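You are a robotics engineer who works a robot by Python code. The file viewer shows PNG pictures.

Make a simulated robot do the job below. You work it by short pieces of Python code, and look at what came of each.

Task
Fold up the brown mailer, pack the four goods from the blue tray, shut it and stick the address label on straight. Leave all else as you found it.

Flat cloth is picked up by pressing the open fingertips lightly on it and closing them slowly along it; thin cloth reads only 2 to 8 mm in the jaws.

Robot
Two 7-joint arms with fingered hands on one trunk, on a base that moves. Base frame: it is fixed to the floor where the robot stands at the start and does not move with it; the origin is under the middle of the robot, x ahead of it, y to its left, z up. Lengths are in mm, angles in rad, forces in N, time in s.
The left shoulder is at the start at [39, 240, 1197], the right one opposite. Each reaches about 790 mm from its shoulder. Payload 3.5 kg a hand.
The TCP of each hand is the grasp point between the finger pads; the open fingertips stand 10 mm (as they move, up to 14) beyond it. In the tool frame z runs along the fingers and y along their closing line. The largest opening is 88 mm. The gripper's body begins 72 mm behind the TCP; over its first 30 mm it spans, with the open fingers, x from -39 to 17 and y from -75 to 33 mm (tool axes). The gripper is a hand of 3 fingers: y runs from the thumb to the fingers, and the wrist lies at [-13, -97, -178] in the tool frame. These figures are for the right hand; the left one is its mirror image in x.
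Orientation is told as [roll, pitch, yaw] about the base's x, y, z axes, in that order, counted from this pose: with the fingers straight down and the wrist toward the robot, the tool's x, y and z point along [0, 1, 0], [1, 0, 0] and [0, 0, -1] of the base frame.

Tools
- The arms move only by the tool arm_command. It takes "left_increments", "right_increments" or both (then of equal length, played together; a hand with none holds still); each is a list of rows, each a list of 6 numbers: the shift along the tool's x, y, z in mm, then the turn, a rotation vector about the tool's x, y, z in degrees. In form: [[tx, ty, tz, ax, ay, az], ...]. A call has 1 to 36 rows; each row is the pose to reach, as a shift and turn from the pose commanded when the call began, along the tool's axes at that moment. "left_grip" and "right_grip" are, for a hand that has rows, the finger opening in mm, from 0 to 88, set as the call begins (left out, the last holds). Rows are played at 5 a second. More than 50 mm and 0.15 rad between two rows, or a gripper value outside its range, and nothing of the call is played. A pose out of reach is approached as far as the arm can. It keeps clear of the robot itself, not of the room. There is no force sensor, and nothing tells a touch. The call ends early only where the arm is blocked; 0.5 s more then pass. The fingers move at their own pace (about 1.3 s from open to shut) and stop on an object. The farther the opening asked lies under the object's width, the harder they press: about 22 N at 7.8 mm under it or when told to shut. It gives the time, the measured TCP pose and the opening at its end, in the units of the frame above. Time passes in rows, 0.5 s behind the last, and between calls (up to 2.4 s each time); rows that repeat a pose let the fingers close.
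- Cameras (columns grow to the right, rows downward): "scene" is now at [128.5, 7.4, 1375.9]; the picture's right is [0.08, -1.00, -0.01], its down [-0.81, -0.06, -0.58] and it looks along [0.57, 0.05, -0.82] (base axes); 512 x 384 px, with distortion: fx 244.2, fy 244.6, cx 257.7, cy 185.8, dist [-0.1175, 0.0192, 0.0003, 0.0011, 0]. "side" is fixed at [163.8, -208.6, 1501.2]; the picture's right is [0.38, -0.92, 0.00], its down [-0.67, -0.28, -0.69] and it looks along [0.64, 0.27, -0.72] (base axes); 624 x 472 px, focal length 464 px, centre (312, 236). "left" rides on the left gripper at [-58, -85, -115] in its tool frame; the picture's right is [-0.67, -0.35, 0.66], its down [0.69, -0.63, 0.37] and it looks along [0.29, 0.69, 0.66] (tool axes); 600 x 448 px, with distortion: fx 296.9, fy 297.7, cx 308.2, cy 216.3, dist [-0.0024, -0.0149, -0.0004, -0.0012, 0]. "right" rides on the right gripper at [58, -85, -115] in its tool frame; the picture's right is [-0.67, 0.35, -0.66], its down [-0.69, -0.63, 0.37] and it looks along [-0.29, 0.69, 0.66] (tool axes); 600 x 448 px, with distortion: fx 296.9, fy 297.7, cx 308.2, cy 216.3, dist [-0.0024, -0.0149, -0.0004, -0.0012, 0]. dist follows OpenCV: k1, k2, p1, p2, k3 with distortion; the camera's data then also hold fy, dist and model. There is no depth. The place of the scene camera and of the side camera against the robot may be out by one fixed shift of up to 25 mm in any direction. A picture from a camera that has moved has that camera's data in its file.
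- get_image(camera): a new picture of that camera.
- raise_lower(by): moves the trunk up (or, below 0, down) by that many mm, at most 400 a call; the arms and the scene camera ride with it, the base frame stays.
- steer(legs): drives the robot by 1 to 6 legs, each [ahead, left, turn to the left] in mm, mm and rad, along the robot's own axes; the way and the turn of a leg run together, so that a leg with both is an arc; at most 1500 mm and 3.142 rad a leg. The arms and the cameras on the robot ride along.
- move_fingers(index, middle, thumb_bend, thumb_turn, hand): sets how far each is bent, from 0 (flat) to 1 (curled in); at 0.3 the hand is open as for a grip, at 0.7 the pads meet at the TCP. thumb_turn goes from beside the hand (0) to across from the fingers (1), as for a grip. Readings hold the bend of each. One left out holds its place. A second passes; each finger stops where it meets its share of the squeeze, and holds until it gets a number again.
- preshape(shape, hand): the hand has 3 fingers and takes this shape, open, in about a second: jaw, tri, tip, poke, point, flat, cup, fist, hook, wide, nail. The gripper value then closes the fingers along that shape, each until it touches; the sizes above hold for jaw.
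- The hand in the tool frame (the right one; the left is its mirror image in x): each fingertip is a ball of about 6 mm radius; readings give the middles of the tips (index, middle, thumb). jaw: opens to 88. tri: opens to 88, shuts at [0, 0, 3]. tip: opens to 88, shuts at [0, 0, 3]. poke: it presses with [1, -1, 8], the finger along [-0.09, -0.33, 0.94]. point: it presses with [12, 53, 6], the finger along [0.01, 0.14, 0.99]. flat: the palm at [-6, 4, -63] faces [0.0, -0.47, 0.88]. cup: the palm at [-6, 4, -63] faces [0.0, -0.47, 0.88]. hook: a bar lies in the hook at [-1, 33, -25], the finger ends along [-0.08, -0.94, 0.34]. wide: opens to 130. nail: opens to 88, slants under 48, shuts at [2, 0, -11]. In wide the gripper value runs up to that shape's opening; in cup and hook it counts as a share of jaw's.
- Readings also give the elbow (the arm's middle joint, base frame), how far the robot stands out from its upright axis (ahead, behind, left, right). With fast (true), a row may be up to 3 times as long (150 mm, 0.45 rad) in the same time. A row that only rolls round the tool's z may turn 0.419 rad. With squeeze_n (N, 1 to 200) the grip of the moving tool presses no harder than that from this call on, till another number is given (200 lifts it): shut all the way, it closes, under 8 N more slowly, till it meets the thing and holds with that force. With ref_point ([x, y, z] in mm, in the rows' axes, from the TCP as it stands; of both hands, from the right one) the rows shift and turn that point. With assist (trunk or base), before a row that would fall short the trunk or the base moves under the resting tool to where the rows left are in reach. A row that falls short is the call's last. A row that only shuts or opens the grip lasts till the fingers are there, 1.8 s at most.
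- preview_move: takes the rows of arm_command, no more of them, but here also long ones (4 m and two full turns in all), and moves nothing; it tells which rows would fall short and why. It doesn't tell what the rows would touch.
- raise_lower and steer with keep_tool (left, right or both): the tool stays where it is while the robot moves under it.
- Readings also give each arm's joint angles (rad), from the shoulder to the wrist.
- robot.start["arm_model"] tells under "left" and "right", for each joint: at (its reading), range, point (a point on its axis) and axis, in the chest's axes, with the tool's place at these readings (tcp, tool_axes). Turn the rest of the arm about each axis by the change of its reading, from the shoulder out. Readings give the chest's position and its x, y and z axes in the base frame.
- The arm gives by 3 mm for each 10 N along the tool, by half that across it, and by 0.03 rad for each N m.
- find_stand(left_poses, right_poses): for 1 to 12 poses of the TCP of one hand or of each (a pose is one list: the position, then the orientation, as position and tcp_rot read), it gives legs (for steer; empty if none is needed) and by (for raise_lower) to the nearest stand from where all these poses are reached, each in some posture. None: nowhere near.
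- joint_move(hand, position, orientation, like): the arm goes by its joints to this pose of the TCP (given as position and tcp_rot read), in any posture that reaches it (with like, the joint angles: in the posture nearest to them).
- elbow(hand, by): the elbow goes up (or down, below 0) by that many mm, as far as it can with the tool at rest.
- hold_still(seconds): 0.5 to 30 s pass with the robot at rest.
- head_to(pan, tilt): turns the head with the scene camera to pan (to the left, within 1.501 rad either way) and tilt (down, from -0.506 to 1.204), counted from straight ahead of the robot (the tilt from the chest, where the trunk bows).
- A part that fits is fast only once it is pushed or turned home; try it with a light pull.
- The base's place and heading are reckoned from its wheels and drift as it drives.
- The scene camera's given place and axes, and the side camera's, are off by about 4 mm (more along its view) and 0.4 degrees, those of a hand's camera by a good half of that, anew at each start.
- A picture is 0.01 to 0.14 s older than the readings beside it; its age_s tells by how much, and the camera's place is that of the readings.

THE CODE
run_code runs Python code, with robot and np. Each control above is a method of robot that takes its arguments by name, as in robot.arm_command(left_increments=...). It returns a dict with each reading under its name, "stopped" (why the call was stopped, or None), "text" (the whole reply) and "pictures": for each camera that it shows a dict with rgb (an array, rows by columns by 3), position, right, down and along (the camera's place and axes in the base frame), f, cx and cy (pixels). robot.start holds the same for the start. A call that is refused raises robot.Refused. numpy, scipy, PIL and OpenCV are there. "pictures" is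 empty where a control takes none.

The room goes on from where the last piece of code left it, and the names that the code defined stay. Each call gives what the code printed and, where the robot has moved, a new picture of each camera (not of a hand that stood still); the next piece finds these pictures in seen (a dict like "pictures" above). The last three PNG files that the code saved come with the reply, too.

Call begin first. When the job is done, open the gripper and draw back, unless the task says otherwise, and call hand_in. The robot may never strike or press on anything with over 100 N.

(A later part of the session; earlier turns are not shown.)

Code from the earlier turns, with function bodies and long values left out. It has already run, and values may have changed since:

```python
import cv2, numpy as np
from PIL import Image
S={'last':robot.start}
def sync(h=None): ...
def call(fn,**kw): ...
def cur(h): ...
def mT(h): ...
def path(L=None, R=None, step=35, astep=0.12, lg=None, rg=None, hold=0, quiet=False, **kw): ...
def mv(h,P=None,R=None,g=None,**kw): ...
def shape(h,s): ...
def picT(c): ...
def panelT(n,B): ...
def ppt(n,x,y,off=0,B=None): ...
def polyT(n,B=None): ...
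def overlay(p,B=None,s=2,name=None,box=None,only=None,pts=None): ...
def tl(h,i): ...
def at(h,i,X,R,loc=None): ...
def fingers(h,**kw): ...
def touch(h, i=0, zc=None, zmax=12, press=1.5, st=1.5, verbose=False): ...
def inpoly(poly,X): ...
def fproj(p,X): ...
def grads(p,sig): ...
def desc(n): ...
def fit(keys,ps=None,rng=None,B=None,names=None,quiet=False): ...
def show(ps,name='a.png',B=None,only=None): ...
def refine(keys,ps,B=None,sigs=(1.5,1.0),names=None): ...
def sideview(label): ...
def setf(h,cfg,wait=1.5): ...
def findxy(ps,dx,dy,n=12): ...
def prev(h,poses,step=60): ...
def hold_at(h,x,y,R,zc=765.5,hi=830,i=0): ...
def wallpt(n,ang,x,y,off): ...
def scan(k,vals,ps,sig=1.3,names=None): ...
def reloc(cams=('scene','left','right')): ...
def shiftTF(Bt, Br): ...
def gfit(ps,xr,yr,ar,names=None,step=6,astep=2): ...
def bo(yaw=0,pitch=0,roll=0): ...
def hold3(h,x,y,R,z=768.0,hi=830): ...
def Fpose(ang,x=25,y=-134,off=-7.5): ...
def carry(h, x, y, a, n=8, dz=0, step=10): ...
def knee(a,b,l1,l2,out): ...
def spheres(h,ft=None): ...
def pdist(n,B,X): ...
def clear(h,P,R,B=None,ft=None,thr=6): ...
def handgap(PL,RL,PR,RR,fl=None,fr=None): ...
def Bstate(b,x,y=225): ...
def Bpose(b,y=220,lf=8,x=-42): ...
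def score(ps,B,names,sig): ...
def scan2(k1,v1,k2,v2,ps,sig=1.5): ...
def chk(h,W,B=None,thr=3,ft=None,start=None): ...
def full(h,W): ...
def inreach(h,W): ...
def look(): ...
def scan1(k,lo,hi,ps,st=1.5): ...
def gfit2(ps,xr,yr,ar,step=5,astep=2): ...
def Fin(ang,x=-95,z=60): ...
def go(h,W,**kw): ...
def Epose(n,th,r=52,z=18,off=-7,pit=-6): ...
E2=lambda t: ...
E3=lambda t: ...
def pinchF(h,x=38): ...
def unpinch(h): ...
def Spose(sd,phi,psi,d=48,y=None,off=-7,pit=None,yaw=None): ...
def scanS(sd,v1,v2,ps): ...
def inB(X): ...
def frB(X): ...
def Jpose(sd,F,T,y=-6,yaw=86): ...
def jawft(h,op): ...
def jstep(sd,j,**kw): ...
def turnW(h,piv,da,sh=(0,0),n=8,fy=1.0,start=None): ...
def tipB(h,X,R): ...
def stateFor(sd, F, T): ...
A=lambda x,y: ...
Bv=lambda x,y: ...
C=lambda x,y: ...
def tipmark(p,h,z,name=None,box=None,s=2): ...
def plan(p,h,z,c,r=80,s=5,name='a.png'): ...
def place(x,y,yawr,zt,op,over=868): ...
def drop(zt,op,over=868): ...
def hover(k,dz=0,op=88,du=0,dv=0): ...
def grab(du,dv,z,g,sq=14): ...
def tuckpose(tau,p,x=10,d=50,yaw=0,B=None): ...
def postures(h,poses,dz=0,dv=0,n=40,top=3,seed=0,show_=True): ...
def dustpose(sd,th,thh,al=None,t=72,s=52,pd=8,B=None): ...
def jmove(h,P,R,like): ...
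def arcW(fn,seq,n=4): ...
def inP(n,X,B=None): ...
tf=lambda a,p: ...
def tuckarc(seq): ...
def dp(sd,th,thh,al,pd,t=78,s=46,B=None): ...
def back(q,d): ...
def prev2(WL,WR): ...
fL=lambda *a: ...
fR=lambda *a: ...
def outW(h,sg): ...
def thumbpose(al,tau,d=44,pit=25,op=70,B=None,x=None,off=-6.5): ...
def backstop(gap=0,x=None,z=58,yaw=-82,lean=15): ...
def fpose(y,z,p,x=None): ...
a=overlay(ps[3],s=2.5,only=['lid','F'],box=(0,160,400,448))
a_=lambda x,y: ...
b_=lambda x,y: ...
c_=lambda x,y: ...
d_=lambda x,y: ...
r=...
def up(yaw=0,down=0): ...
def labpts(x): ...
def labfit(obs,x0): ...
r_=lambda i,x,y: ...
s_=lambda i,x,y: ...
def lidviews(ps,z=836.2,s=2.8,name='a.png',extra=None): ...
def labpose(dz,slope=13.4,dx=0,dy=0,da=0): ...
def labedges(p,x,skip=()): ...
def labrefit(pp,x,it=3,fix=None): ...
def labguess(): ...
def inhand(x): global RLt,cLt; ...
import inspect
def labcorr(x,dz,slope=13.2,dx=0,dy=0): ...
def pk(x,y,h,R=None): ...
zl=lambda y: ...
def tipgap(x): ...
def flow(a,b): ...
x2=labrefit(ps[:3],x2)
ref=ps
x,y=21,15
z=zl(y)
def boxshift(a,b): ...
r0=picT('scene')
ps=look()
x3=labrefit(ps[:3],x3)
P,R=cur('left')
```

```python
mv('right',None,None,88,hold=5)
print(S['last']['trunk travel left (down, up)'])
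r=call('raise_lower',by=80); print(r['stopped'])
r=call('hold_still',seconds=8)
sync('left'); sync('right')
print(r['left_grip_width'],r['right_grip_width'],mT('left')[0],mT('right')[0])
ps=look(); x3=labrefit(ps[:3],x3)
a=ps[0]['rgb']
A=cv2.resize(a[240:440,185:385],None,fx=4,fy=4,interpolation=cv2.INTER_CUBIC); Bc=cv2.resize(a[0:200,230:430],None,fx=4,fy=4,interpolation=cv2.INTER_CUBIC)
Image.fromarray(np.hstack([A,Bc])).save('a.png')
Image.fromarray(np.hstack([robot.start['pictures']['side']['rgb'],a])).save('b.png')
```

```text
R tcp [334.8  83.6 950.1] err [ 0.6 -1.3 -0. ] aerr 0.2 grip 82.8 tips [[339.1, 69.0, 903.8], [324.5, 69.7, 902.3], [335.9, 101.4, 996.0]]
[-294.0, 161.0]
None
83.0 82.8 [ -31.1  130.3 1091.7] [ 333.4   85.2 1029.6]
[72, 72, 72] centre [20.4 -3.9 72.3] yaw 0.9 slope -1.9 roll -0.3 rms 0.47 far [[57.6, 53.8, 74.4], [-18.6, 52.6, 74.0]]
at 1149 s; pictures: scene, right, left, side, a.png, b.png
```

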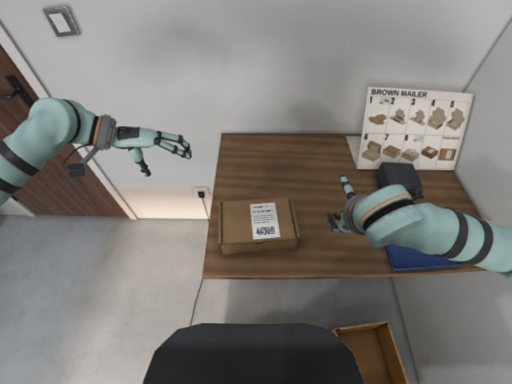

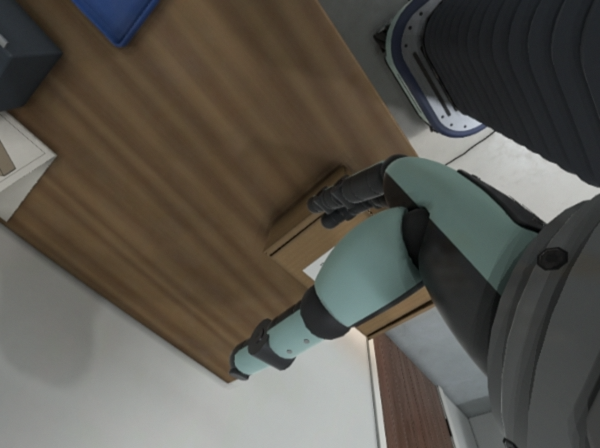

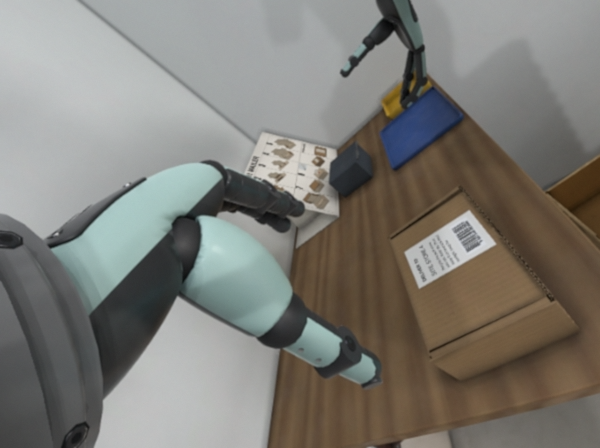

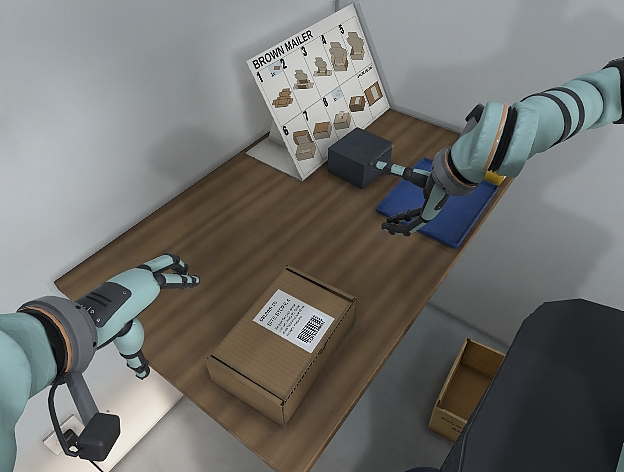

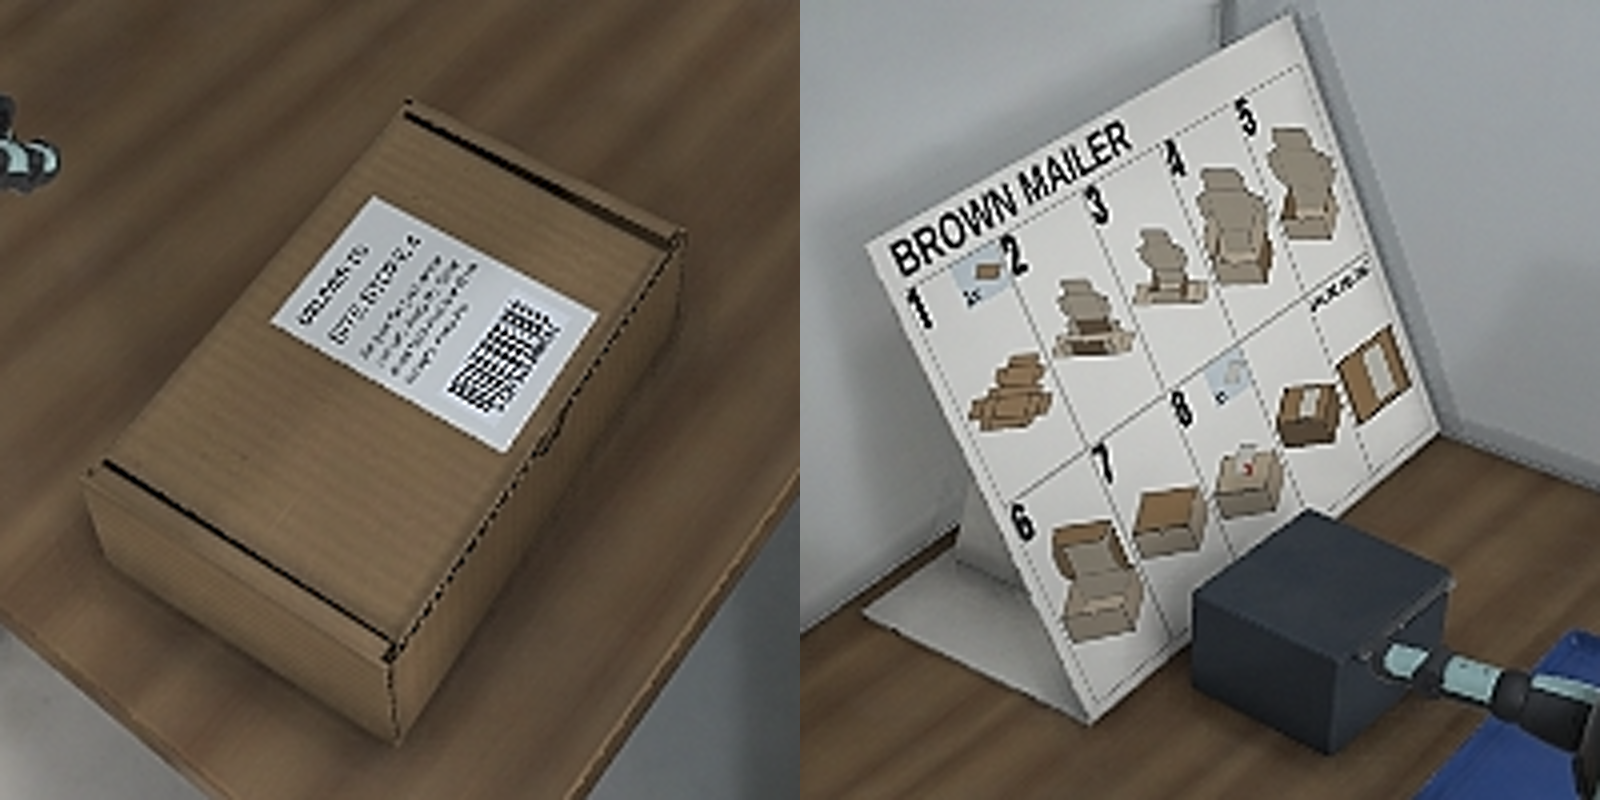

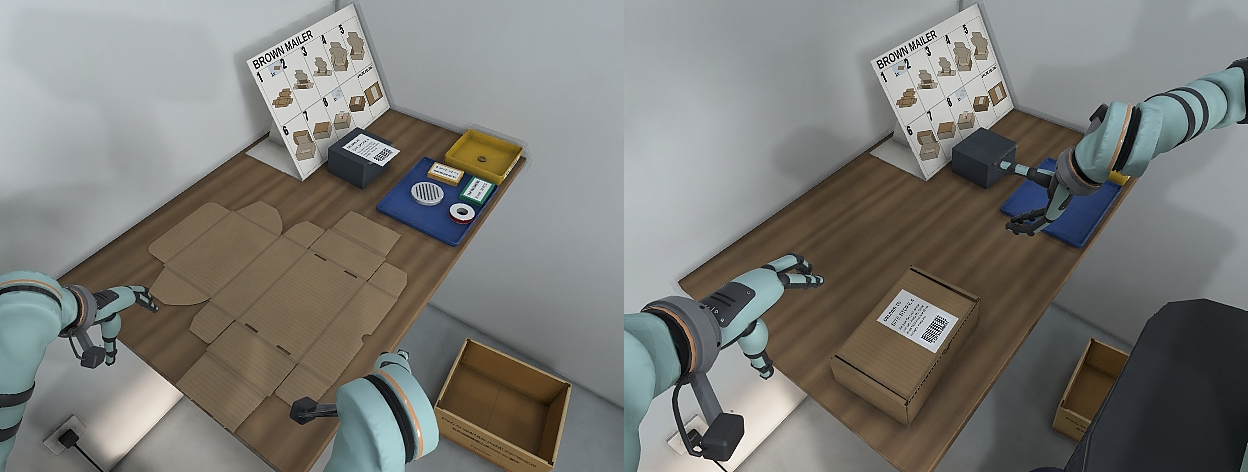

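Request:
hand_in()

```text
Handed in.
```

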